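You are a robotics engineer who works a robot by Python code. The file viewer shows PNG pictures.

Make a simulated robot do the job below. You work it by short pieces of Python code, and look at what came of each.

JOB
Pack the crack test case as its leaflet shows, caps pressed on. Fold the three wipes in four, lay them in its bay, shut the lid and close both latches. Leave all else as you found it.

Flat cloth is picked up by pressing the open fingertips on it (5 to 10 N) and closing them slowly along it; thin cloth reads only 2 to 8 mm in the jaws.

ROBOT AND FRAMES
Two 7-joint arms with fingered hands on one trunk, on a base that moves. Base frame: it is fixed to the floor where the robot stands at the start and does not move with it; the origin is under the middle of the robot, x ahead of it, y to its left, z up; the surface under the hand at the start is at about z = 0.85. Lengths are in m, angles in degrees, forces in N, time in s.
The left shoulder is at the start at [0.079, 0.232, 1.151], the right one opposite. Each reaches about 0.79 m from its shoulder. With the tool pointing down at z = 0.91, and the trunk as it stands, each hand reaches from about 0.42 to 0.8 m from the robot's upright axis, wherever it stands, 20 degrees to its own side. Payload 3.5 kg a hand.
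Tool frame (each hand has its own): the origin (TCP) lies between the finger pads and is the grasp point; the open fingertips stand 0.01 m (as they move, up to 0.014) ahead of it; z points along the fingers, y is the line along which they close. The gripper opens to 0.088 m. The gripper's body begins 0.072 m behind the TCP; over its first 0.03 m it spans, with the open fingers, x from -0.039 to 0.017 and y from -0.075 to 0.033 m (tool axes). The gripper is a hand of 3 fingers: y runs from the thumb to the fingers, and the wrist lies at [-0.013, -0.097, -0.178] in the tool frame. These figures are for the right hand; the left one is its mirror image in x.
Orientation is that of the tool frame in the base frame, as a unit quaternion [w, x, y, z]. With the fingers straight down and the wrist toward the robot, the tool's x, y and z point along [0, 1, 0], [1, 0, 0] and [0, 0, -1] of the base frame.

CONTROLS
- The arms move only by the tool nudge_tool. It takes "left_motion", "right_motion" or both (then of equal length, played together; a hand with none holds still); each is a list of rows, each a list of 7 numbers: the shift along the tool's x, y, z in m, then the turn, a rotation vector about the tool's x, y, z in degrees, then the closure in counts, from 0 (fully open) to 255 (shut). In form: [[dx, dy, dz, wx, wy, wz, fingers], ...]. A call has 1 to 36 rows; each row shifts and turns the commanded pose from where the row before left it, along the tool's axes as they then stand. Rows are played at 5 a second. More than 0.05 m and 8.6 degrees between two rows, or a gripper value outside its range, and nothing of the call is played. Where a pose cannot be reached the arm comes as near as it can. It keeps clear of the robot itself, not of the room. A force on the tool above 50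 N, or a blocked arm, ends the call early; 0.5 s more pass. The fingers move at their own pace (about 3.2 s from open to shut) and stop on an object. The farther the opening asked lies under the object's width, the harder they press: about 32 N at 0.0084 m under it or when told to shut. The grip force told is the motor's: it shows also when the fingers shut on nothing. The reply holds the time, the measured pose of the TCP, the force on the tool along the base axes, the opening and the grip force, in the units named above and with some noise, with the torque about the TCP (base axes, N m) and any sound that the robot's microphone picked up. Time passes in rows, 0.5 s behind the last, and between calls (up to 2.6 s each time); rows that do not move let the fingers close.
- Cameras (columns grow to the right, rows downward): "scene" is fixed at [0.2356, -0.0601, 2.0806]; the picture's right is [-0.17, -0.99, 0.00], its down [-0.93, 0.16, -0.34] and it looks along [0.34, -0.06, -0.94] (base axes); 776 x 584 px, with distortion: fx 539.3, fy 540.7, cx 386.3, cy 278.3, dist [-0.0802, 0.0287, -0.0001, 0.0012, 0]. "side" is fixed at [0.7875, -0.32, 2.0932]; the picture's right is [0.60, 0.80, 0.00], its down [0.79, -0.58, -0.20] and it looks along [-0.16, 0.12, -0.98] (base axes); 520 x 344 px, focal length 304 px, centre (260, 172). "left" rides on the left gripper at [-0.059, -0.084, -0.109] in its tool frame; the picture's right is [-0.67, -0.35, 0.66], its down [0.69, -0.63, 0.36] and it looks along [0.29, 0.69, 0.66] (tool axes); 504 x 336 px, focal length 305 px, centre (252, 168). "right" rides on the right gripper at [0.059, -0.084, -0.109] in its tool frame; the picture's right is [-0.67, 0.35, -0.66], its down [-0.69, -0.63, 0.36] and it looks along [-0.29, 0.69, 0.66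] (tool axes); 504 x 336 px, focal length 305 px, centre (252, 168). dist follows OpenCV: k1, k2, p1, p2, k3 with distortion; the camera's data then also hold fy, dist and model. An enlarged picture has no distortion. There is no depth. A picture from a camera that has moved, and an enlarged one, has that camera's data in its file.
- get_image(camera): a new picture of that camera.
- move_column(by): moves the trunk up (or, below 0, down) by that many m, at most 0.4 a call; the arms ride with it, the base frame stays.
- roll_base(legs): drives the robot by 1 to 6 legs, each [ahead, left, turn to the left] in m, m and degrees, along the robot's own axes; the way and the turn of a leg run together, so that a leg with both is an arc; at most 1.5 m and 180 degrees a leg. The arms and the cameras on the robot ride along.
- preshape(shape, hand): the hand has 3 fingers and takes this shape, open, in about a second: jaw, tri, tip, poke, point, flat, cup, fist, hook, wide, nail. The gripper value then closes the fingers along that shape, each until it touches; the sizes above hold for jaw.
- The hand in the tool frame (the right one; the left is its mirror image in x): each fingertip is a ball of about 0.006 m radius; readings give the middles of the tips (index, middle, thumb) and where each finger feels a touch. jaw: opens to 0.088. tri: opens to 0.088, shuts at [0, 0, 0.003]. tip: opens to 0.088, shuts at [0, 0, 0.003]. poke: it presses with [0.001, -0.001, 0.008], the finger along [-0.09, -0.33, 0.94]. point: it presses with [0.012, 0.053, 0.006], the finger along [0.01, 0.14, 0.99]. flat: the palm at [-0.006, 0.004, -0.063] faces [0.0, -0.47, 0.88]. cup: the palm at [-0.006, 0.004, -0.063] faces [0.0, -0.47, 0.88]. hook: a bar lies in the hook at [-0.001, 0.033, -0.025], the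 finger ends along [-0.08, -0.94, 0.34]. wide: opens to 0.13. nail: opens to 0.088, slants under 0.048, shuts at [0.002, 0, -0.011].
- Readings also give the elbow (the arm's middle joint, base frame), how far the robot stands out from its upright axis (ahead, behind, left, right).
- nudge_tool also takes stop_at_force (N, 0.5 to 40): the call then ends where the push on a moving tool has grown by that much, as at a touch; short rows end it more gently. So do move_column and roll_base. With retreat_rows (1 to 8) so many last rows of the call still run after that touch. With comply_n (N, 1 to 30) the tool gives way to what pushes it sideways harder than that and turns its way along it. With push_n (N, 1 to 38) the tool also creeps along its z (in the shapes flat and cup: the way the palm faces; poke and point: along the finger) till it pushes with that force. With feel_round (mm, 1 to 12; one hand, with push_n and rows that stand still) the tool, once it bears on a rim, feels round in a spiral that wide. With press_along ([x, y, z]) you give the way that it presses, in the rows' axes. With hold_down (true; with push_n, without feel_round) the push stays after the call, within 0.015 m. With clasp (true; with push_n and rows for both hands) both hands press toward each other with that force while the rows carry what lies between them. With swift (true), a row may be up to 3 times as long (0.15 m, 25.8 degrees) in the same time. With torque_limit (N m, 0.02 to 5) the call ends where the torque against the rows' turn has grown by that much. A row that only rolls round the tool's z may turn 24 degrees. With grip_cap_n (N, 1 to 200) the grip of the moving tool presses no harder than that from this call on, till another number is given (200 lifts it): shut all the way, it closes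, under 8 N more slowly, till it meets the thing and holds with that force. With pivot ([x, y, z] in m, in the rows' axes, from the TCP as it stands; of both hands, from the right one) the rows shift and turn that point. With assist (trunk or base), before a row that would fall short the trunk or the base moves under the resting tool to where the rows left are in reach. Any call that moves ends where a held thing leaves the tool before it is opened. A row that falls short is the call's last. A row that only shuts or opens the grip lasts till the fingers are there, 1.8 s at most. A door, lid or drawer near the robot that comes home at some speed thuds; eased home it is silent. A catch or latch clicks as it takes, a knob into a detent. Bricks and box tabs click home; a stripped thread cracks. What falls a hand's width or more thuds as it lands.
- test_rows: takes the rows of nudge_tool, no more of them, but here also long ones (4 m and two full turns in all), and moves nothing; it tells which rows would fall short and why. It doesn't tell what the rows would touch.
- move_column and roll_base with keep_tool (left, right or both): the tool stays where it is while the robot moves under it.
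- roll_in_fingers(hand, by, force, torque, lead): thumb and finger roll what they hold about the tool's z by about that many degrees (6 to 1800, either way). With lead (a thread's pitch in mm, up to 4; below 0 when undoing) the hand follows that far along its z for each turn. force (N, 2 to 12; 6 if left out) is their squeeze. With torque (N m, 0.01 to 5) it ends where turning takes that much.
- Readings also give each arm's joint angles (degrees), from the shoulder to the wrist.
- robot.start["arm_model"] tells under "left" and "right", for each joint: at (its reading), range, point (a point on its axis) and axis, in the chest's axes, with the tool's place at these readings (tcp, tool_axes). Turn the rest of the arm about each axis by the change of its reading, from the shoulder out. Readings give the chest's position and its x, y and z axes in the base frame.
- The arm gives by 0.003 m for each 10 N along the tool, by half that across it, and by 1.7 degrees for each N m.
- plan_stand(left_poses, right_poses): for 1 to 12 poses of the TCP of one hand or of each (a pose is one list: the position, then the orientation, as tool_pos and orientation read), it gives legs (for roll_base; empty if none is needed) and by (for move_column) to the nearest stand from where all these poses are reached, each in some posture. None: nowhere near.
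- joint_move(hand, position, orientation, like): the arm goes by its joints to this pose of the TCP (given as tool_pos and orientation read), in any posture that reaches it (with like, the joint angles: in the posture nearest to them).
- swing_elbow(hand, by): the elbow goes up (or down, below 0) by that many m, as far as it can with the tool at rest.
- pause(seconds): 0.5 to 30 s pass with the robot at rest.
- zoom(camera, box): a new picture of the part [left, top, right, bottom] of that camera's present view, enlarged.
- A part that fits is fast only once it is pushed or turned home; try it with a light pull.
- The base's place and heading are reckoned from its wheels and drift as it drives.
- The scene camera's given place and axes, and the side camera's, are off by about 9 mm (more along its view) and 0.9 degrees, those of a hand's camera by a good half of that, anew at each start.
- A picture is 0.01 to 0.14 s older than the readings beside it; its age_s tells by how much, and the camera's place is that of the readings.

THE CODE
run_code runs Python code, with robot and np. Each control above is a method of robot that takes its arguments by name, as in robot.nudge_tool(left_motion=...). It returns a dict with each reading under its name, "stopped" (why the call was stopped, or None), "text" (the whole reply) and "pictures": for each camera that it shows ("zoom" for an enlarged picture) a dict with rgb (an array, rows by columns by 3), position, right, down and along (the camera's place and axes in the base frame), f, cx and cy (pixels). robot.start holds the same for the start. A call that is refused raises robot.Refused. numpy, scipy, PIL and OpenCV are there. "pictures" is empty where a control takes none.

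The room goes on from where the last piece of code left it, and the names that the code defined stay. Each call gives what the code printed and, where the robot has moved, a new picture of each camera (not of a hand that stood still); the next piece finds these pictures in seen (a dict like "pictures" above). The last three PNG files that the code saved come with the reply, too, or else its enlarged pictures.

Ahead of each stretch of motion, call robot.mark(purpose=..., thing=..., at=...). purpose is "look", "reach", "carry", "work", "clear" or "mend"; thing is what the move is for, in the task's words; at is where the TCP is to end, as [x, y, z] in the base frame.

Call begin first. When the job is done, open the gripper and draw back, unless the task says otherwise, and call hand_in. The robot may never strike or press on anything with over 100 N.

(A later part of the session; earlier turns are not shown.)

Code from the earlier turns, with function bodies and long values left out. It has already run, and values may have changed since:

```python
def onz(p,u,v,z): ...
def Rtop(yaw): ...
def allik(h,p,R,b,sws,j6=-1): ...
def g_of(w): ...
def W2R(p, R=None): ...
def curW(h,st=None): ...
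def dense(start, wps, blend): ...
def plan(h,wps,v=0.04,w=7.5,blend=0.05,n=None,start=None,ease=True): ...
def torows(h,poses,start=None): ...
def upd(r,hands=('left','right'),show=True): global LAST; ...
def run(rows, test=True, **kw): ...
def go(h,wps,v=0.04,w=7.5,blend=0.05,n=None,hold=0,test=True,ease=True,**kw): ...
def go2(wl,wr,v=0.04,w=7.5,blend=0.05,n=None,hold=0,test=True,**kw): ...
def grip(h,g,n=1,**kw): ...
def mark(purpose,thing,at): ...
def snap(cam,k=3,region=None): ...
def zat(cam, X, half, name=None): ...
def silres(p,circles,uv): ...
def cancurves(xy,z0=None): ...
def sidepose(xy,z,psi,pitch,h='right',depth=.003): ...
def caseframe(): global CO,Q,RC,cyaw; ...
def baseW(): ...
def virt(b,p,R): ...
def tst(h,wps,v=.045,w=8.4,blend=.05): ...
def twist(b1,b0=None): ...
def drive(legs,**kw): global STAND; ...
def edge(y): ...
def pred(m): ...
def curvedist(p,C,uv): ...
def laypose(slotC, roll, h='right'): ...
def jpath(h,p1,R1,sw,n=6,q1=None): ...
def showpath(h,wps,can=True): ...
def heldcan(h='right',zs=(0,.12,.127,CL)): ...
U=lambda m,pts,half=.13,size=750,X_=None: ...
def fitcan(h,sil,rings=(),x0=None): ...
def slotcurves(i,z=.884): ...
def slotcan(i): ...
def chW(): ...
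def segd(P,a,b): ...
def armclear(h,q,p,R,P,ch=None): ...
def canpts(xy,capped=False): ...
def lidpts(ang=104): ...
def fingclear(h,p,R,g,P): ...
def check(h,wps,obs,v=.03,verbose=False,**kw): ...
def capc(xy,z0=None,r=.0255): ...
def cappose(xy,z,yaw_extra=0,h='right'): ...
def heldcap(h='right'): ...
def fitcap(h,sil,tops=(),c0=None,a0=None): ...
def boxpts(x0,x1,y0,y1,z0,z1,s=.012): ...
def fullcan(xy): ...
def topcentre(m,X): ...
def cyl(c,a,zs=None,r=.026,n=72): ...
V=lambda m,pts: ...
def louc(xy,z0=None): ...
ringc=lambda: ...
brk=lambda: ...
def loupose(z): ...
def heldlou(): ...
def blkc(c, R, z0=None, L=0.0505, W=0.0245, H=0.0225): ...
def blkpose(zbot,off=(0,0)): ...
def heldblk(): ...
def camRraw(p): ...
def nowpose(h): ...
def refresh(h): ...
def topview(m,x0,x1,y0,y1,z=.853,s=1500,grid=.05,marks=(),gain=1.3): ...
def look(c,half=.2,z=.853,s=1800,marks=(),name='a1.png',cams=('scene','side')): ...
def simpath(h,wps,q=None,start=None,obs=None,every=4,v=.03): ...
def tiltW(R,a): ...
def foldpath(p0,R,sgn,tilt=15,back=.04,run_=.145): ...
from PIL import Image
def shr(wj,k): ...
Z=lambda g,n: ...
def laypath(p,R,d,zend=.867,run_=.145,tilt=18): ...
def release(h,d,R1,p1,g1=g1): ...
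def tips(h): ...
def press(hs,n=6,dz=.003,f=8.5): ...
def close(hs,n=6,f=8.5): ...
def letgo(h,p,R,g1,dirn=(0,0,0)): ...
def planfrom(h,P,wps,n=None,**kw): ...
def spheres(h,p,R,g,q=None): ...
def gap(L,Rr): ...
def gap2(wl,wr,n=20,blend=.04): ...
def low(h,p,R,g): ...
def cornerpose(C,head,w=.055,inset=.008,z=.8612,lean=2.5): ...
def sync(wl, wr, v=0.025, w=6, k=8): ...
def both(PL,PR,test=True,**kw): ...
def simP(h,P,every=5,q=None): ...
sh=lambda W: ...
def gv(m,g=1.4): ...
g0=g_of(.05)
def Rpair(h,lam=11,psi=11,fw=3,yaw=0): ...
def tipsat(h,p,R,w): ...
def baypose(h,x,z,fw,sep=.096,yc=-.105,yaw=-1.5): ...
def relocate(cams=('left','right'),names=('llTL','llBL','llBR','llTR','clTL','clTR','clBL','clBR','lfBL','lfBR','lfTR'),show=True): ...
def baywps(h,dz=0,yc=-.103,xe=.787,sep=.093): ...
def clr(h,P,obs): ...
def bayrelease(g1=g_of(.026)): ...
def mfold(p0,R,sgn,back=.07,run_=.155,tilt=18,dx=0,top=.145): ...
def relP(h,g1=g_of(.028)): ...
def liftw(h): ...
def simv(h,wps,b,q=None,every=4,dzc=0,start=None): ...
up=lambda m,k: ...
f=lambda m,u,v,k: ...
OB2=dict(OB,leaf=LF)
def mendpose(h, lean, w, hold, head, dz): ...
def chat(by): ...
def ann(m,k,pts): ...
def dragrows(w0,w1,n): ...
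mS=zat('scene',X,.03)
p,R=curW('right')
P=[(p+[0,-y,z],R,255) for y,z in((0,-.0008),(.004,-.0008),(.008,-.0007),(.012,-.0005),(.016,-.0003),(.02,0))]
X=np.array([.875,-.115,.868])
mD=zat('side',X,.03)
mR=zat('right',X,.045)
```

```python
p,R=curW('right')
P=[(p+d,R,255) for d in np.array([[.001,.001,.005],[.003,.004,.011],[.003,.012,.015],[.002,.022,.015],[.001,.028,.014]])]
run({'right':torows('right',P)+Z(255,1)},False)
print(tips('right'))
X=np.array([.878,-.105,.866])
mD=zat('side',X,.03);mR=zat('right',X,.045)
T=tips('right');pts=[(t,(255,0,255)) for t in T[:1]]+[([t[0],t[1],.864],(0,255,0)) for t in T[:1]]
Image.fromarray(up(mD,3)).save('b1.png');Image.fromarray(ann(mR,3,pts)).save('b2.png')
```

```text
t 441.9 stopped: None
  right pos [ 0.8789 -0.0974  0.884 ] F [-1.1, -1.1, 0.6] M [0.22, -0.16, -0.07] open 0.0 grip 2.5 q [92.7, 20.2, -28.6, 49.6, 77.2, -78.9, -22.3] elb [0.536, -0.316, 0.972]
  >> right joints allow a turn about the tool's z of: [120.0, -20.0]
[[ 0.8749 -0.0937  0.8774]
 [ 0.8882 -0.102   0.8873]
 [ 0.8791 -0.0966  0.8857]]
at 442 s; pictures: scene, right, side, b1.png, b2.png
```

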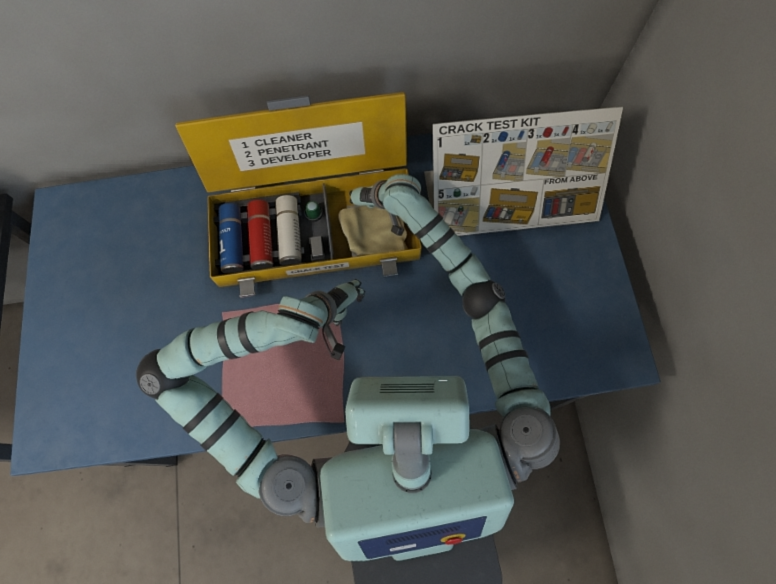

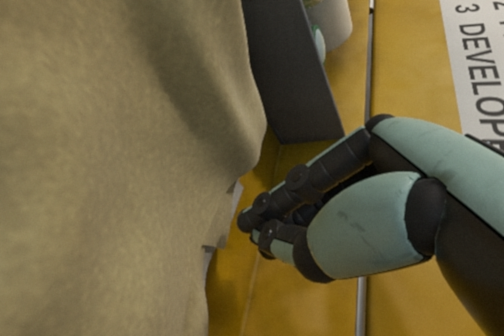

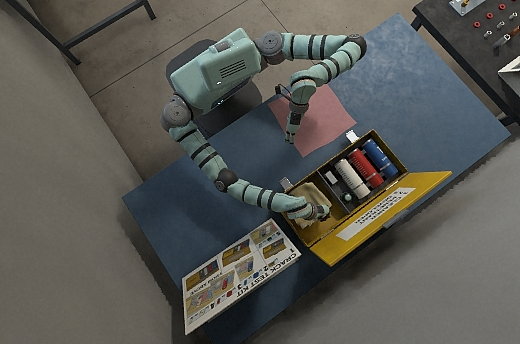

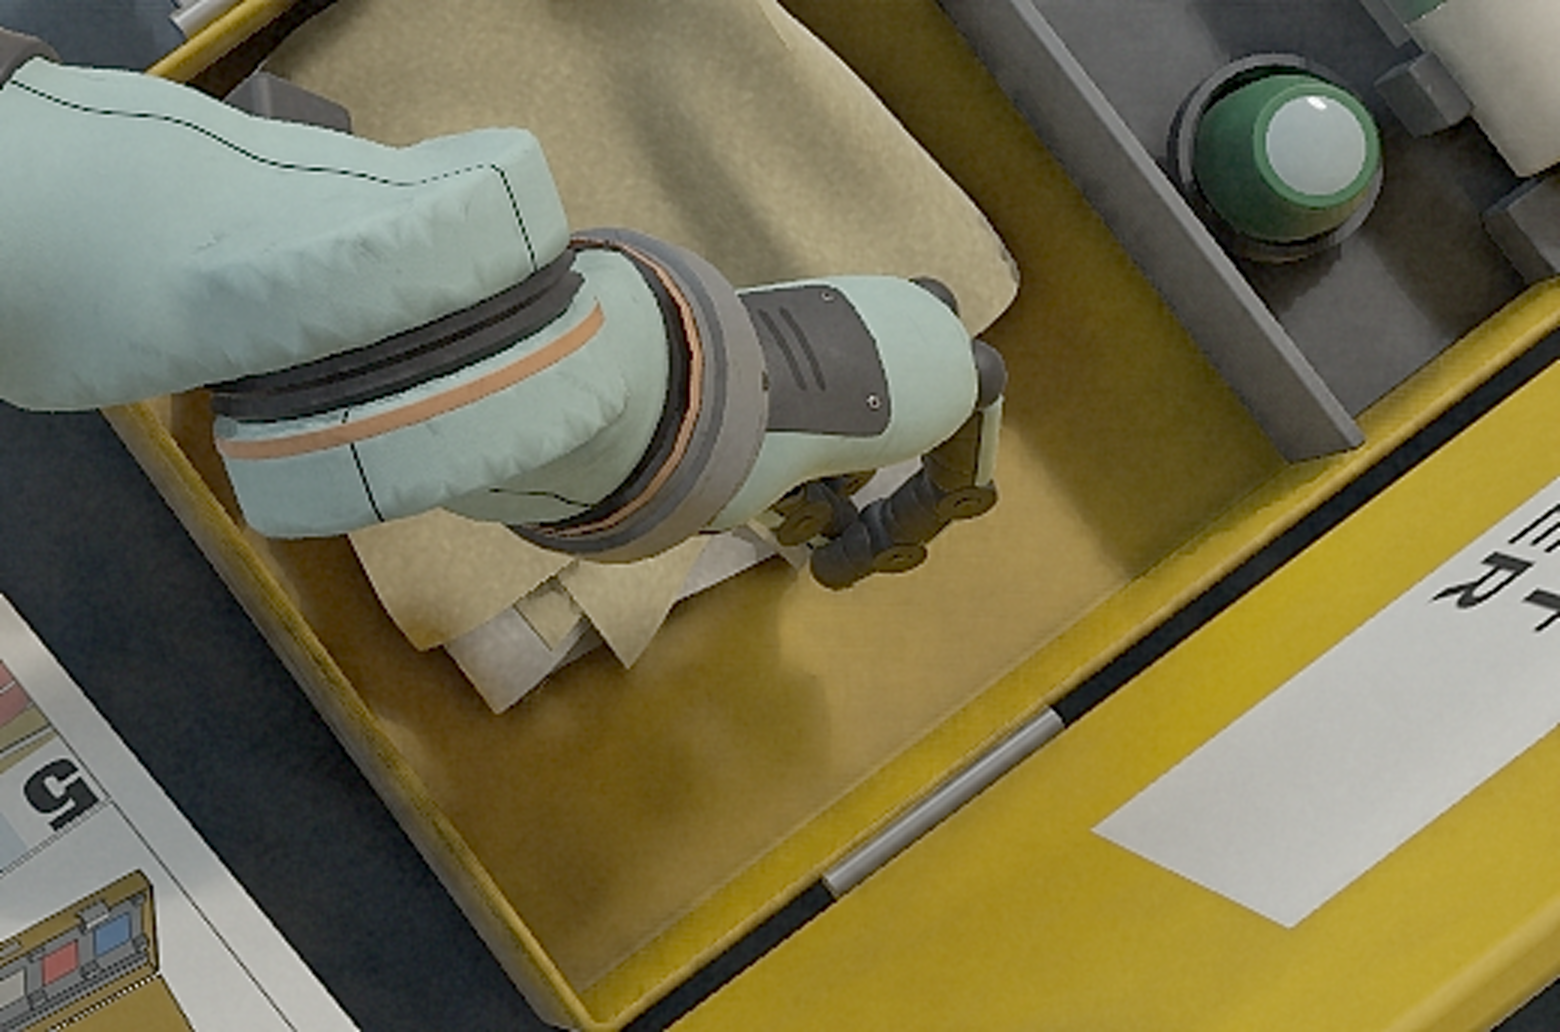

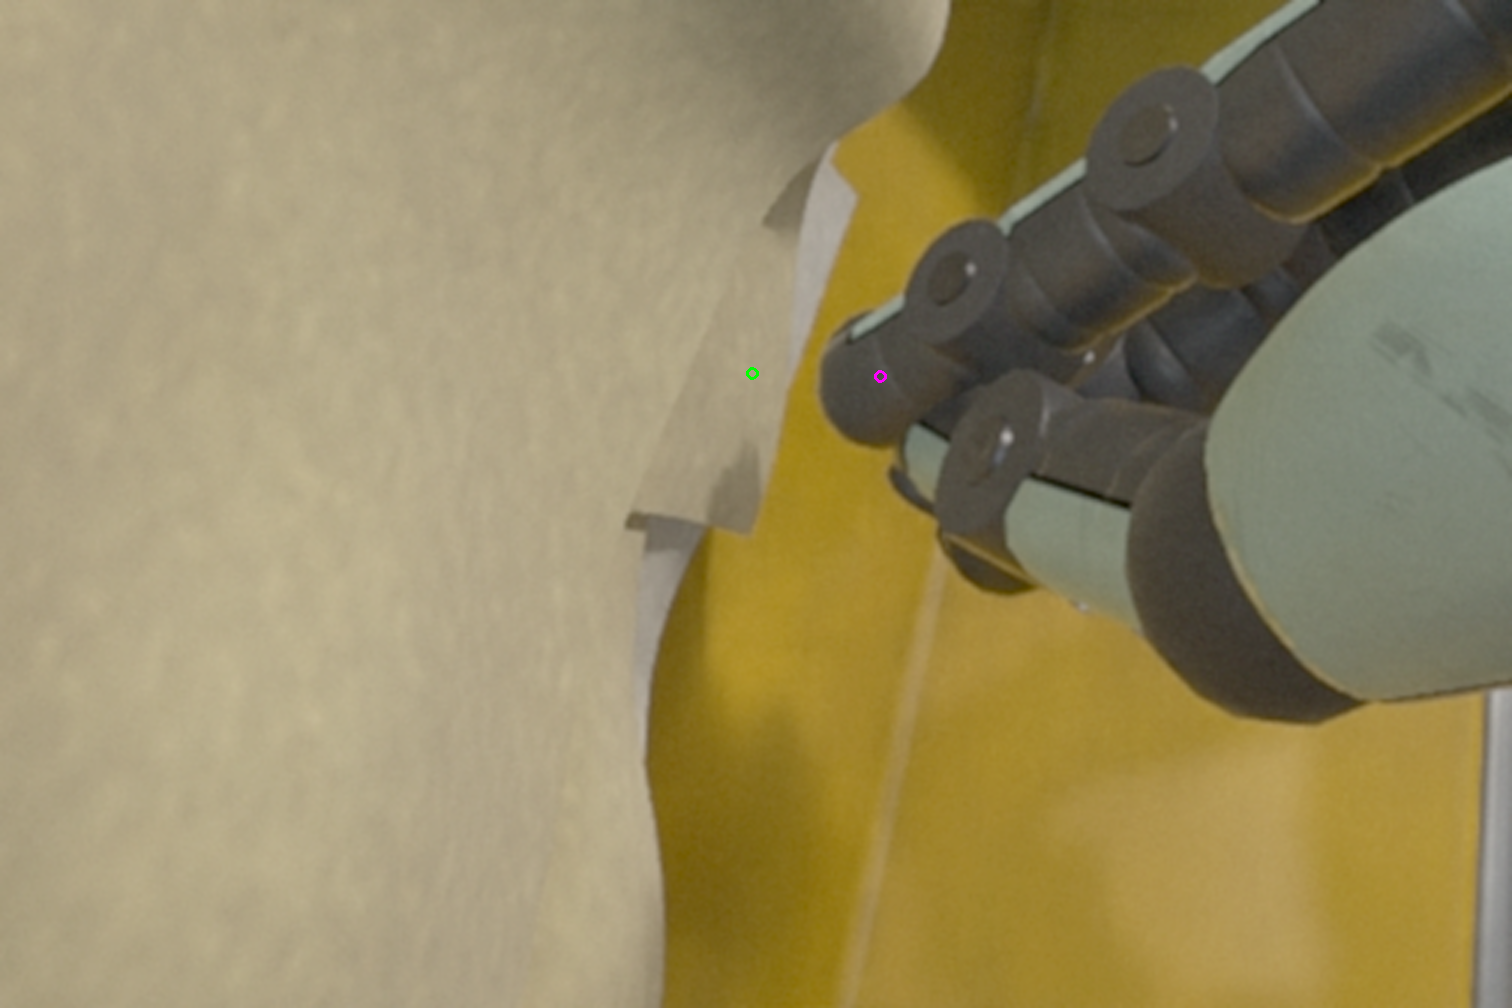

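```python
p,R=curW('right');dn=(R.T@[0,0,-1.]).tolist()
P=[(p+d,R,255) for d in np.array([[-.001,-.001,-.007],[-.001,-.001,-.0115]])]
run({'right':torows('right',P)},False)
run({'right':Z(255,4)},False,push_n=4.5,press_along=dn);print(tips('right'))
p,R=curW('right')
P=[(p+[0,-y,0],R,255) for y in np.linspace(0,.025,7)[1:]]
run({'right':torows('right',P)+Z(255,1)},False,push_n=4.5,press_along=dn)
print(tips('right'),LAST.get('right_touch'))
X=np.array([.875,-.115,.868])
mD=zat('side',X,.03);mR=zat('right',X,.045)
Image.fromarray(up(mD,3)).save('b1.png');Image.fromarray(up(mR,3)).save('b2.png')
```

```text
t 442.8 stopped: None
  right pos [ 0.8779 -0.0991  0.8724] F [-1.5, 0.0, 1.1] M [0.21, -0.11, 0.02] open 0.0 grip 32.0 q [91.2, 20.3, -28.8, 50.5, 76.5, -77.9, -22.6] elb [0.535, -0.319, 0.964]
  >> right joints allow a turn about the tool's z of: [120.0, -20.0]
t 444.0 stopped: None
  right pos [ 0.8777 -0.0988  0.8694] F [-1.2, -0.4, 1.5] M [0.3, -0.1, 0.0] open 0.0 grip 32.3 q [90.9, 20.3, -28.9, 50.7, 76.3, -77.6, -22.7] elb [0.534, -0.319, 0.962]
  >> right joints allow a turn about the tool's z of: [120.0, -20.0]
[[ 0.8744 -0.0995  0.8657]
 [ 0.8834 -0.1073  0.873 ]
 [ 0.8822 -0.0903  0.871 ]]
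t 445.7 stopped: None
  right pos [ 0.8775 -0.1232  0.8674] F [-1.2, 2.0, 3.9] M [0.11, -0.22, -0.22] open 0.0 grip 31.9 q [88.5, 23.1, -27.7, 53.9, 77.8, -79.0, -23.4] elb [0.532, -0.338, 0.954]
  >> right joints allow a turn about the tool's z of: [130.0, -20.0]
[[ 0.873  -0.1252  0.8638]
 [ 0.8821 -0.1331  0.8705]
 [ 0.8824 -0.1137  0.8705]] None
at 446 s; pictures: scene, right, side, b1.png, b2.png
```

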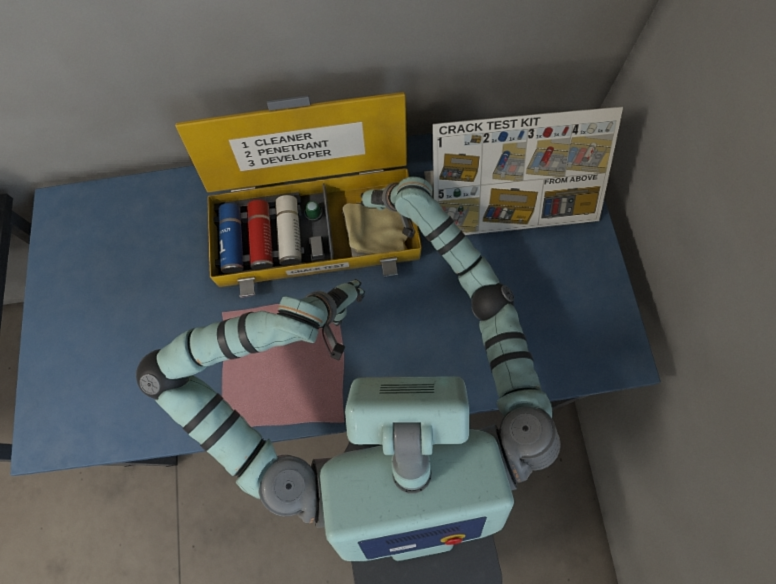

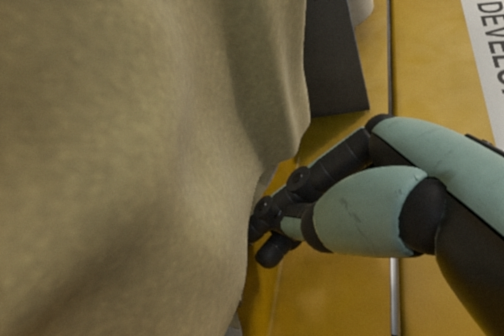

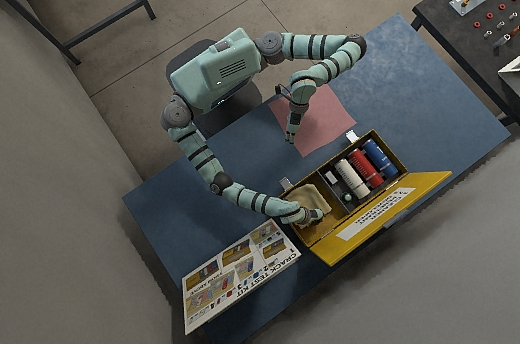

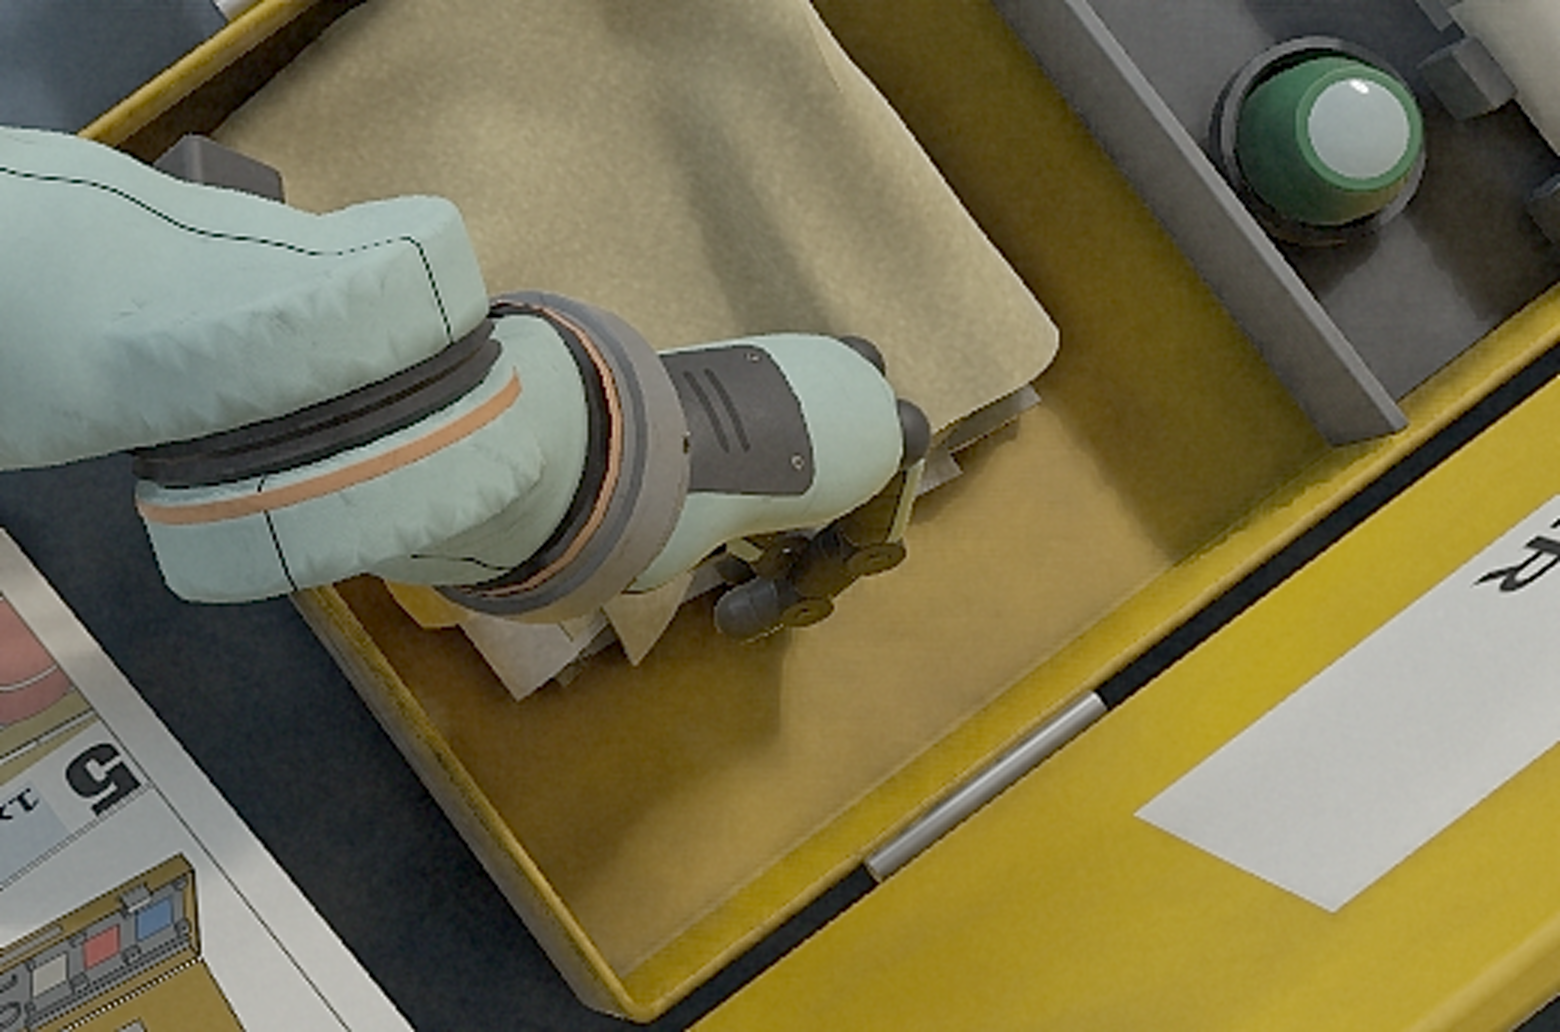

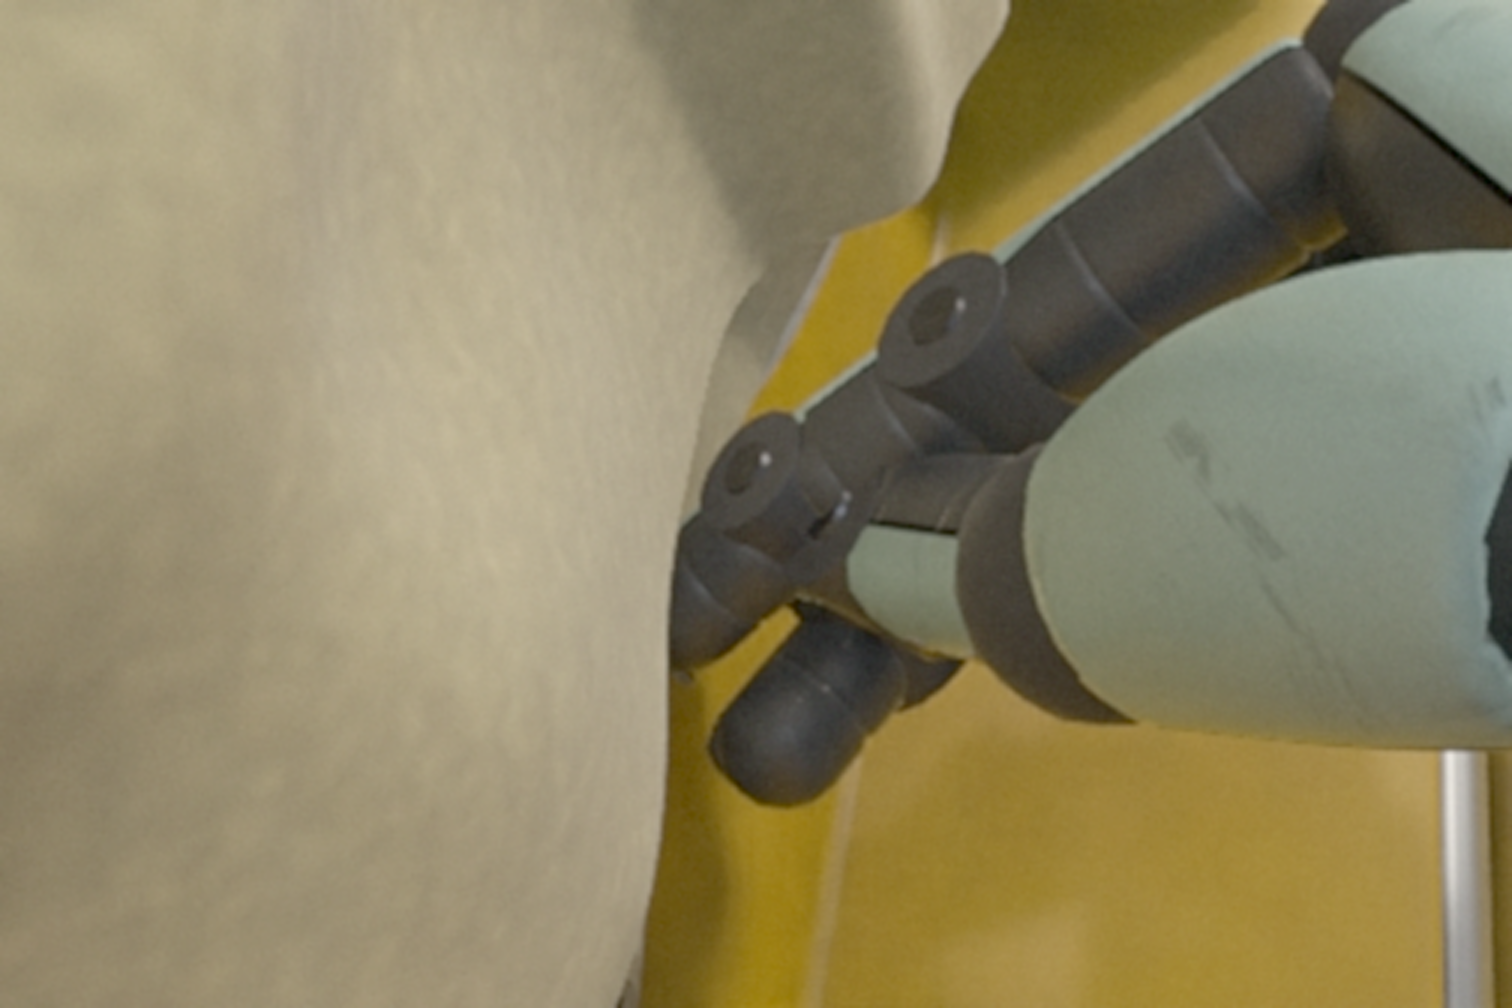

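```python
p,R=curW('right')
P=[(p+[-.004*s,-.03*s,0],R,255) for s in np.linspace(0,1,8)[1:]]
print(clr('right',P,OB2))
run({'right':torows('right',P)+Z(255,1)},False,push_n=4.5,press_along=dn)
print(tips('right'),LAST.get('right_touch'))
X=np.array([.86,-.125,.868])
mD=zat('side',X,.07);mR=zat('right',X,.06);mS=zat('scene',X,.09)
Image.fromarray(up(mD,3)).save('b1.png');Image.fromarray(up(mR,3)).save('b2.png');Image.fromarray(up(mS,2)).save('b3.png')
```

```text
{'case': (0.009, 'cam', 6), 'lid': (0.044, 'f', 0), 'leaf': (0.028, 'ring', 6)}
t 449.9 stopped: None
  right pos [ 0.8738 -0.1526  0.8676] F [-1.0, 2.8, 4.8] M [0.29, -0.19, -0.22] open 0.0 grip 31.6 q [85.7, 26.7, -26.4, 58.4, 80.1, -81.3, -23.3] elb [0.528, -0.361, 0.946]
  >> right joints allow a turn about the tool's z of: [140.0, -30.0]
[[ 0.8675 -0.1546  0.8647]
 [ 0.8772 -0.1626  0.8709]
 [ 0.879  -0.1405  0.8709]] None
at 450 s; pictures: scene, right, side, b1.png, b2.png, b3.png
```

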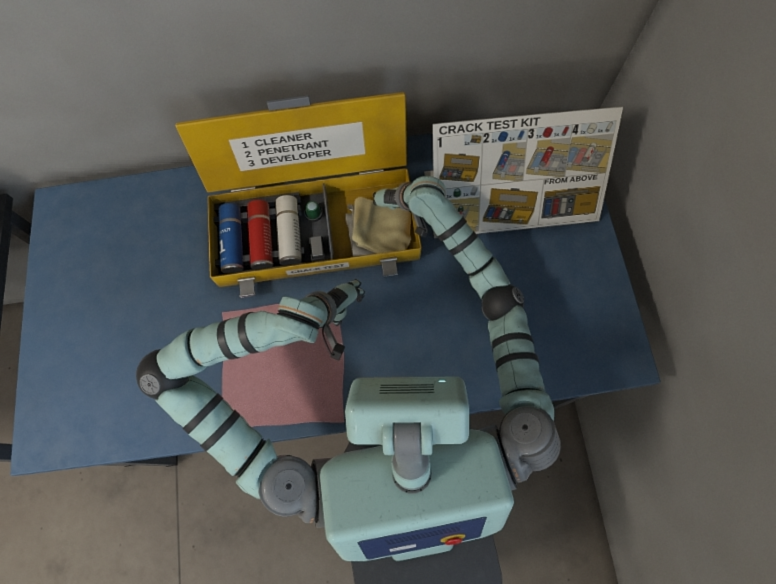

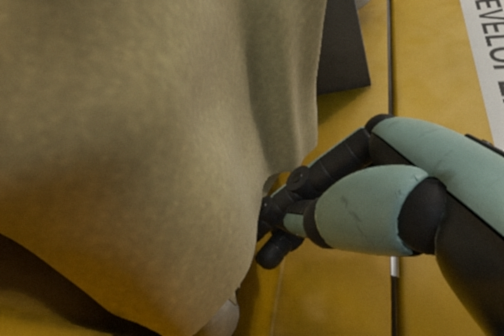

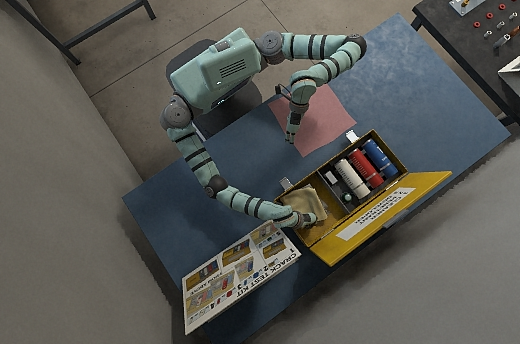

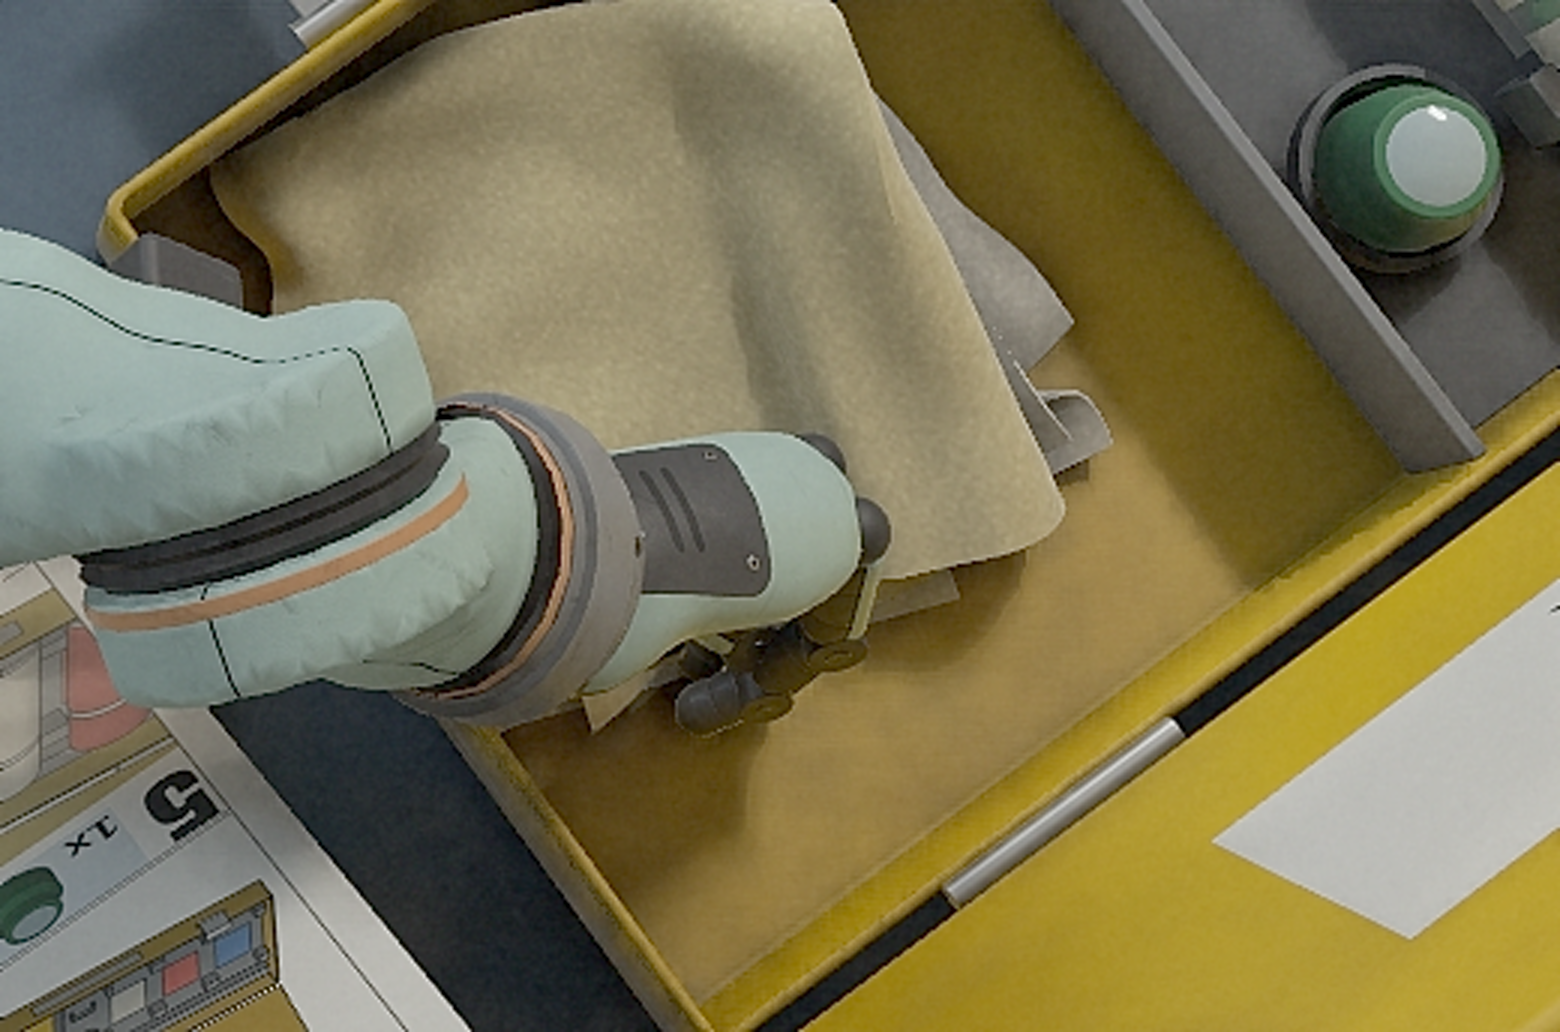

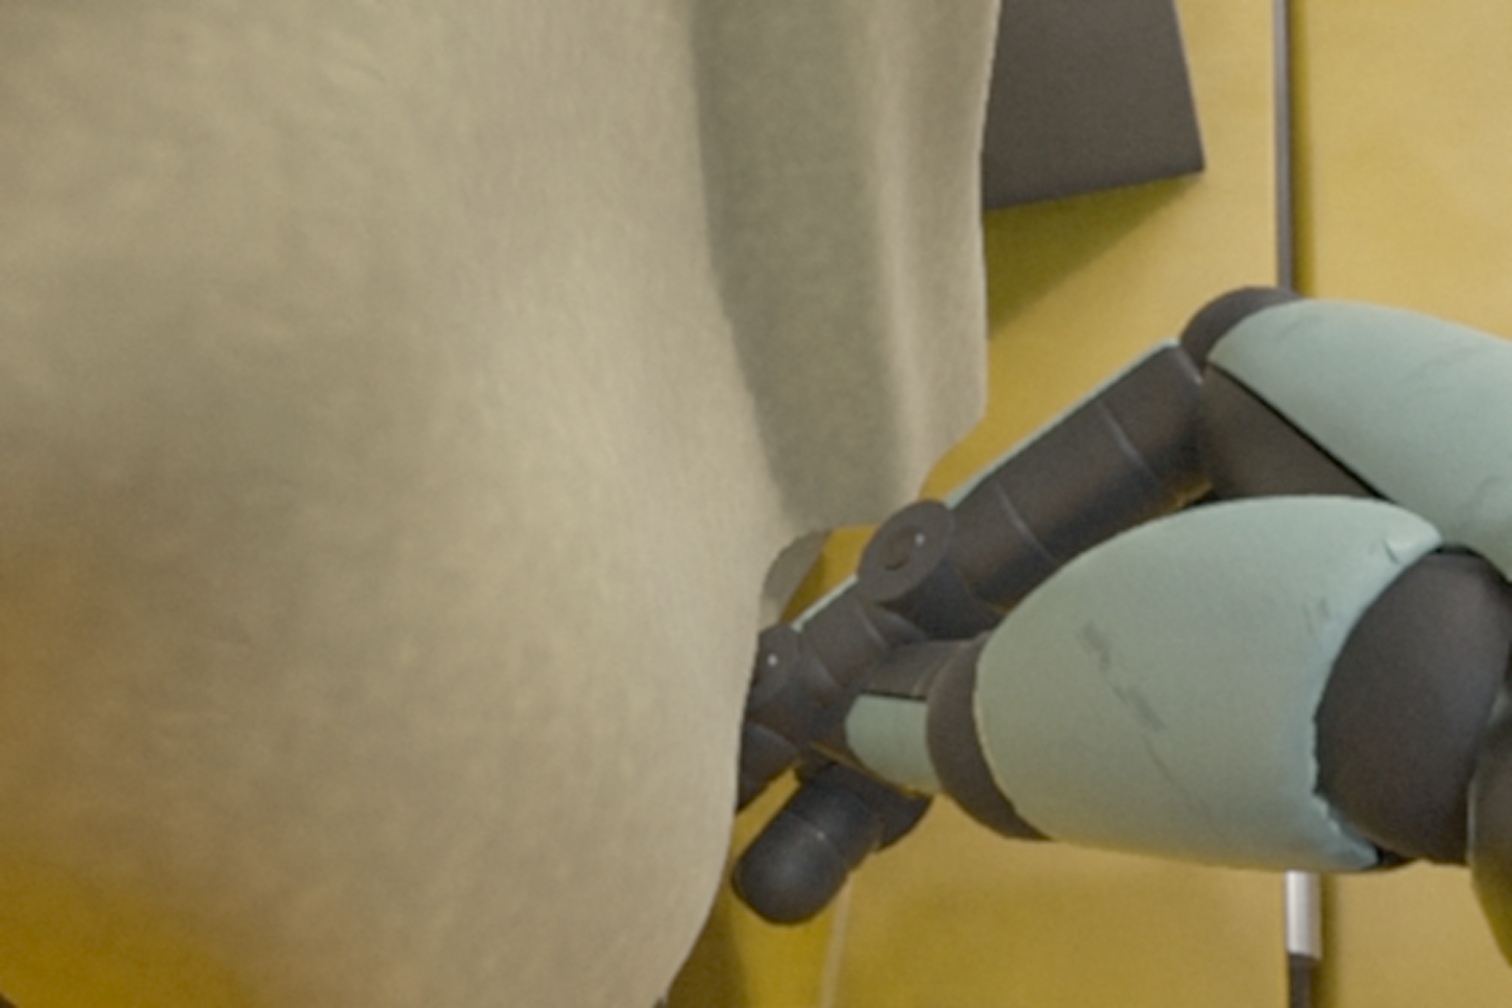

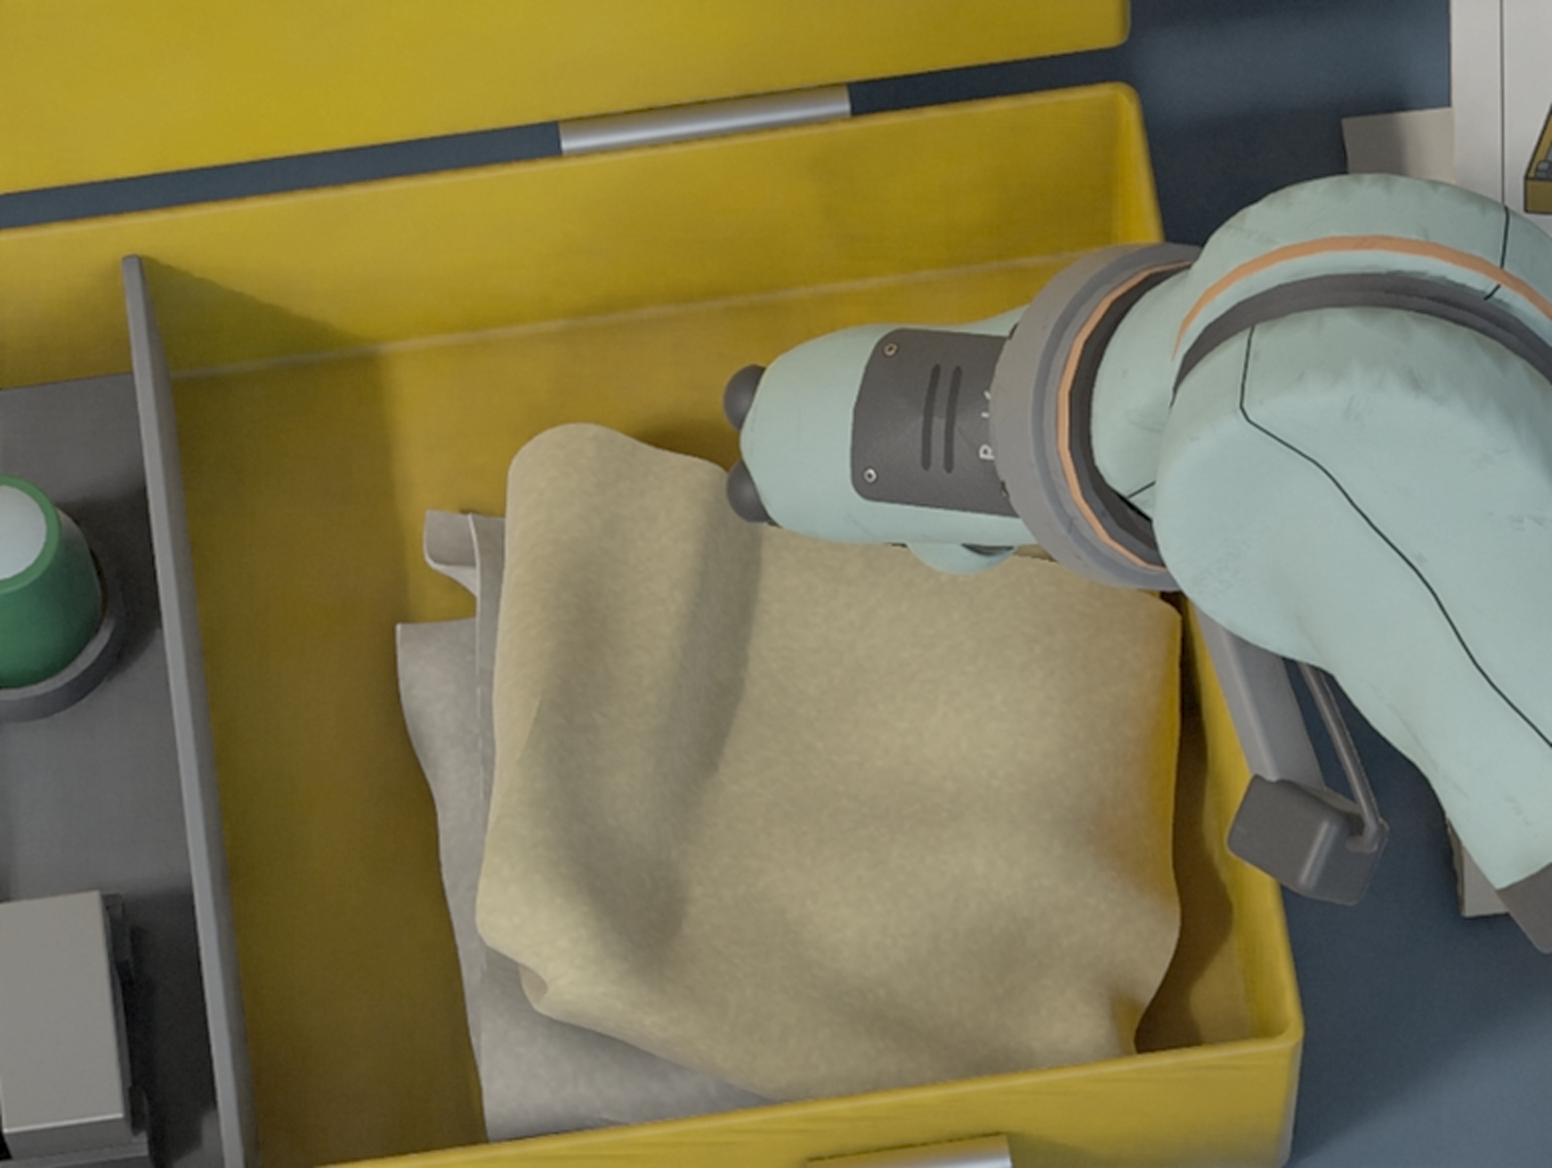

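```python
p,R=curW('right')
mark('clear','yellow wipe',[.66,-.15,1.04])
go('right',[(p+[.002,.002,.03],R),(p+[-.01,.012,.08],R,g_of(.02)),([.66,-.15,1.04],Rtop(70),g0)],v=.035,blend=.03)
look((.82,-.105),.13,z=.87,s=3400,name='b1.png')
X=np.array([.86,-.125,.868])
mD=zat('side',X,.07);mS=zat('scene',X,.08)
Image.fromarray(up(mD,3)).save('b2.png');Image.fromarray(up(mS,2)).save('b3.png')
```

```text
t 453.9 stopped: None
  right pos [ 0.6608 -0.1501  1.0374] F [-0.8, -0.4, 2.5] M [0.02, -0.1, -0.01] open 0.0491 grip 0.1 q [96.2, 47.9, -30.0, 95.3, 130.1, -113.8, 36.2] elb [0.517, -0.444, 1.036]
  >> right joints allow a turn about the tool's z of: [140.0, -40.0]
at 454 s; pictures: scene, right, side, b1.png, b2.png, b3.png
```

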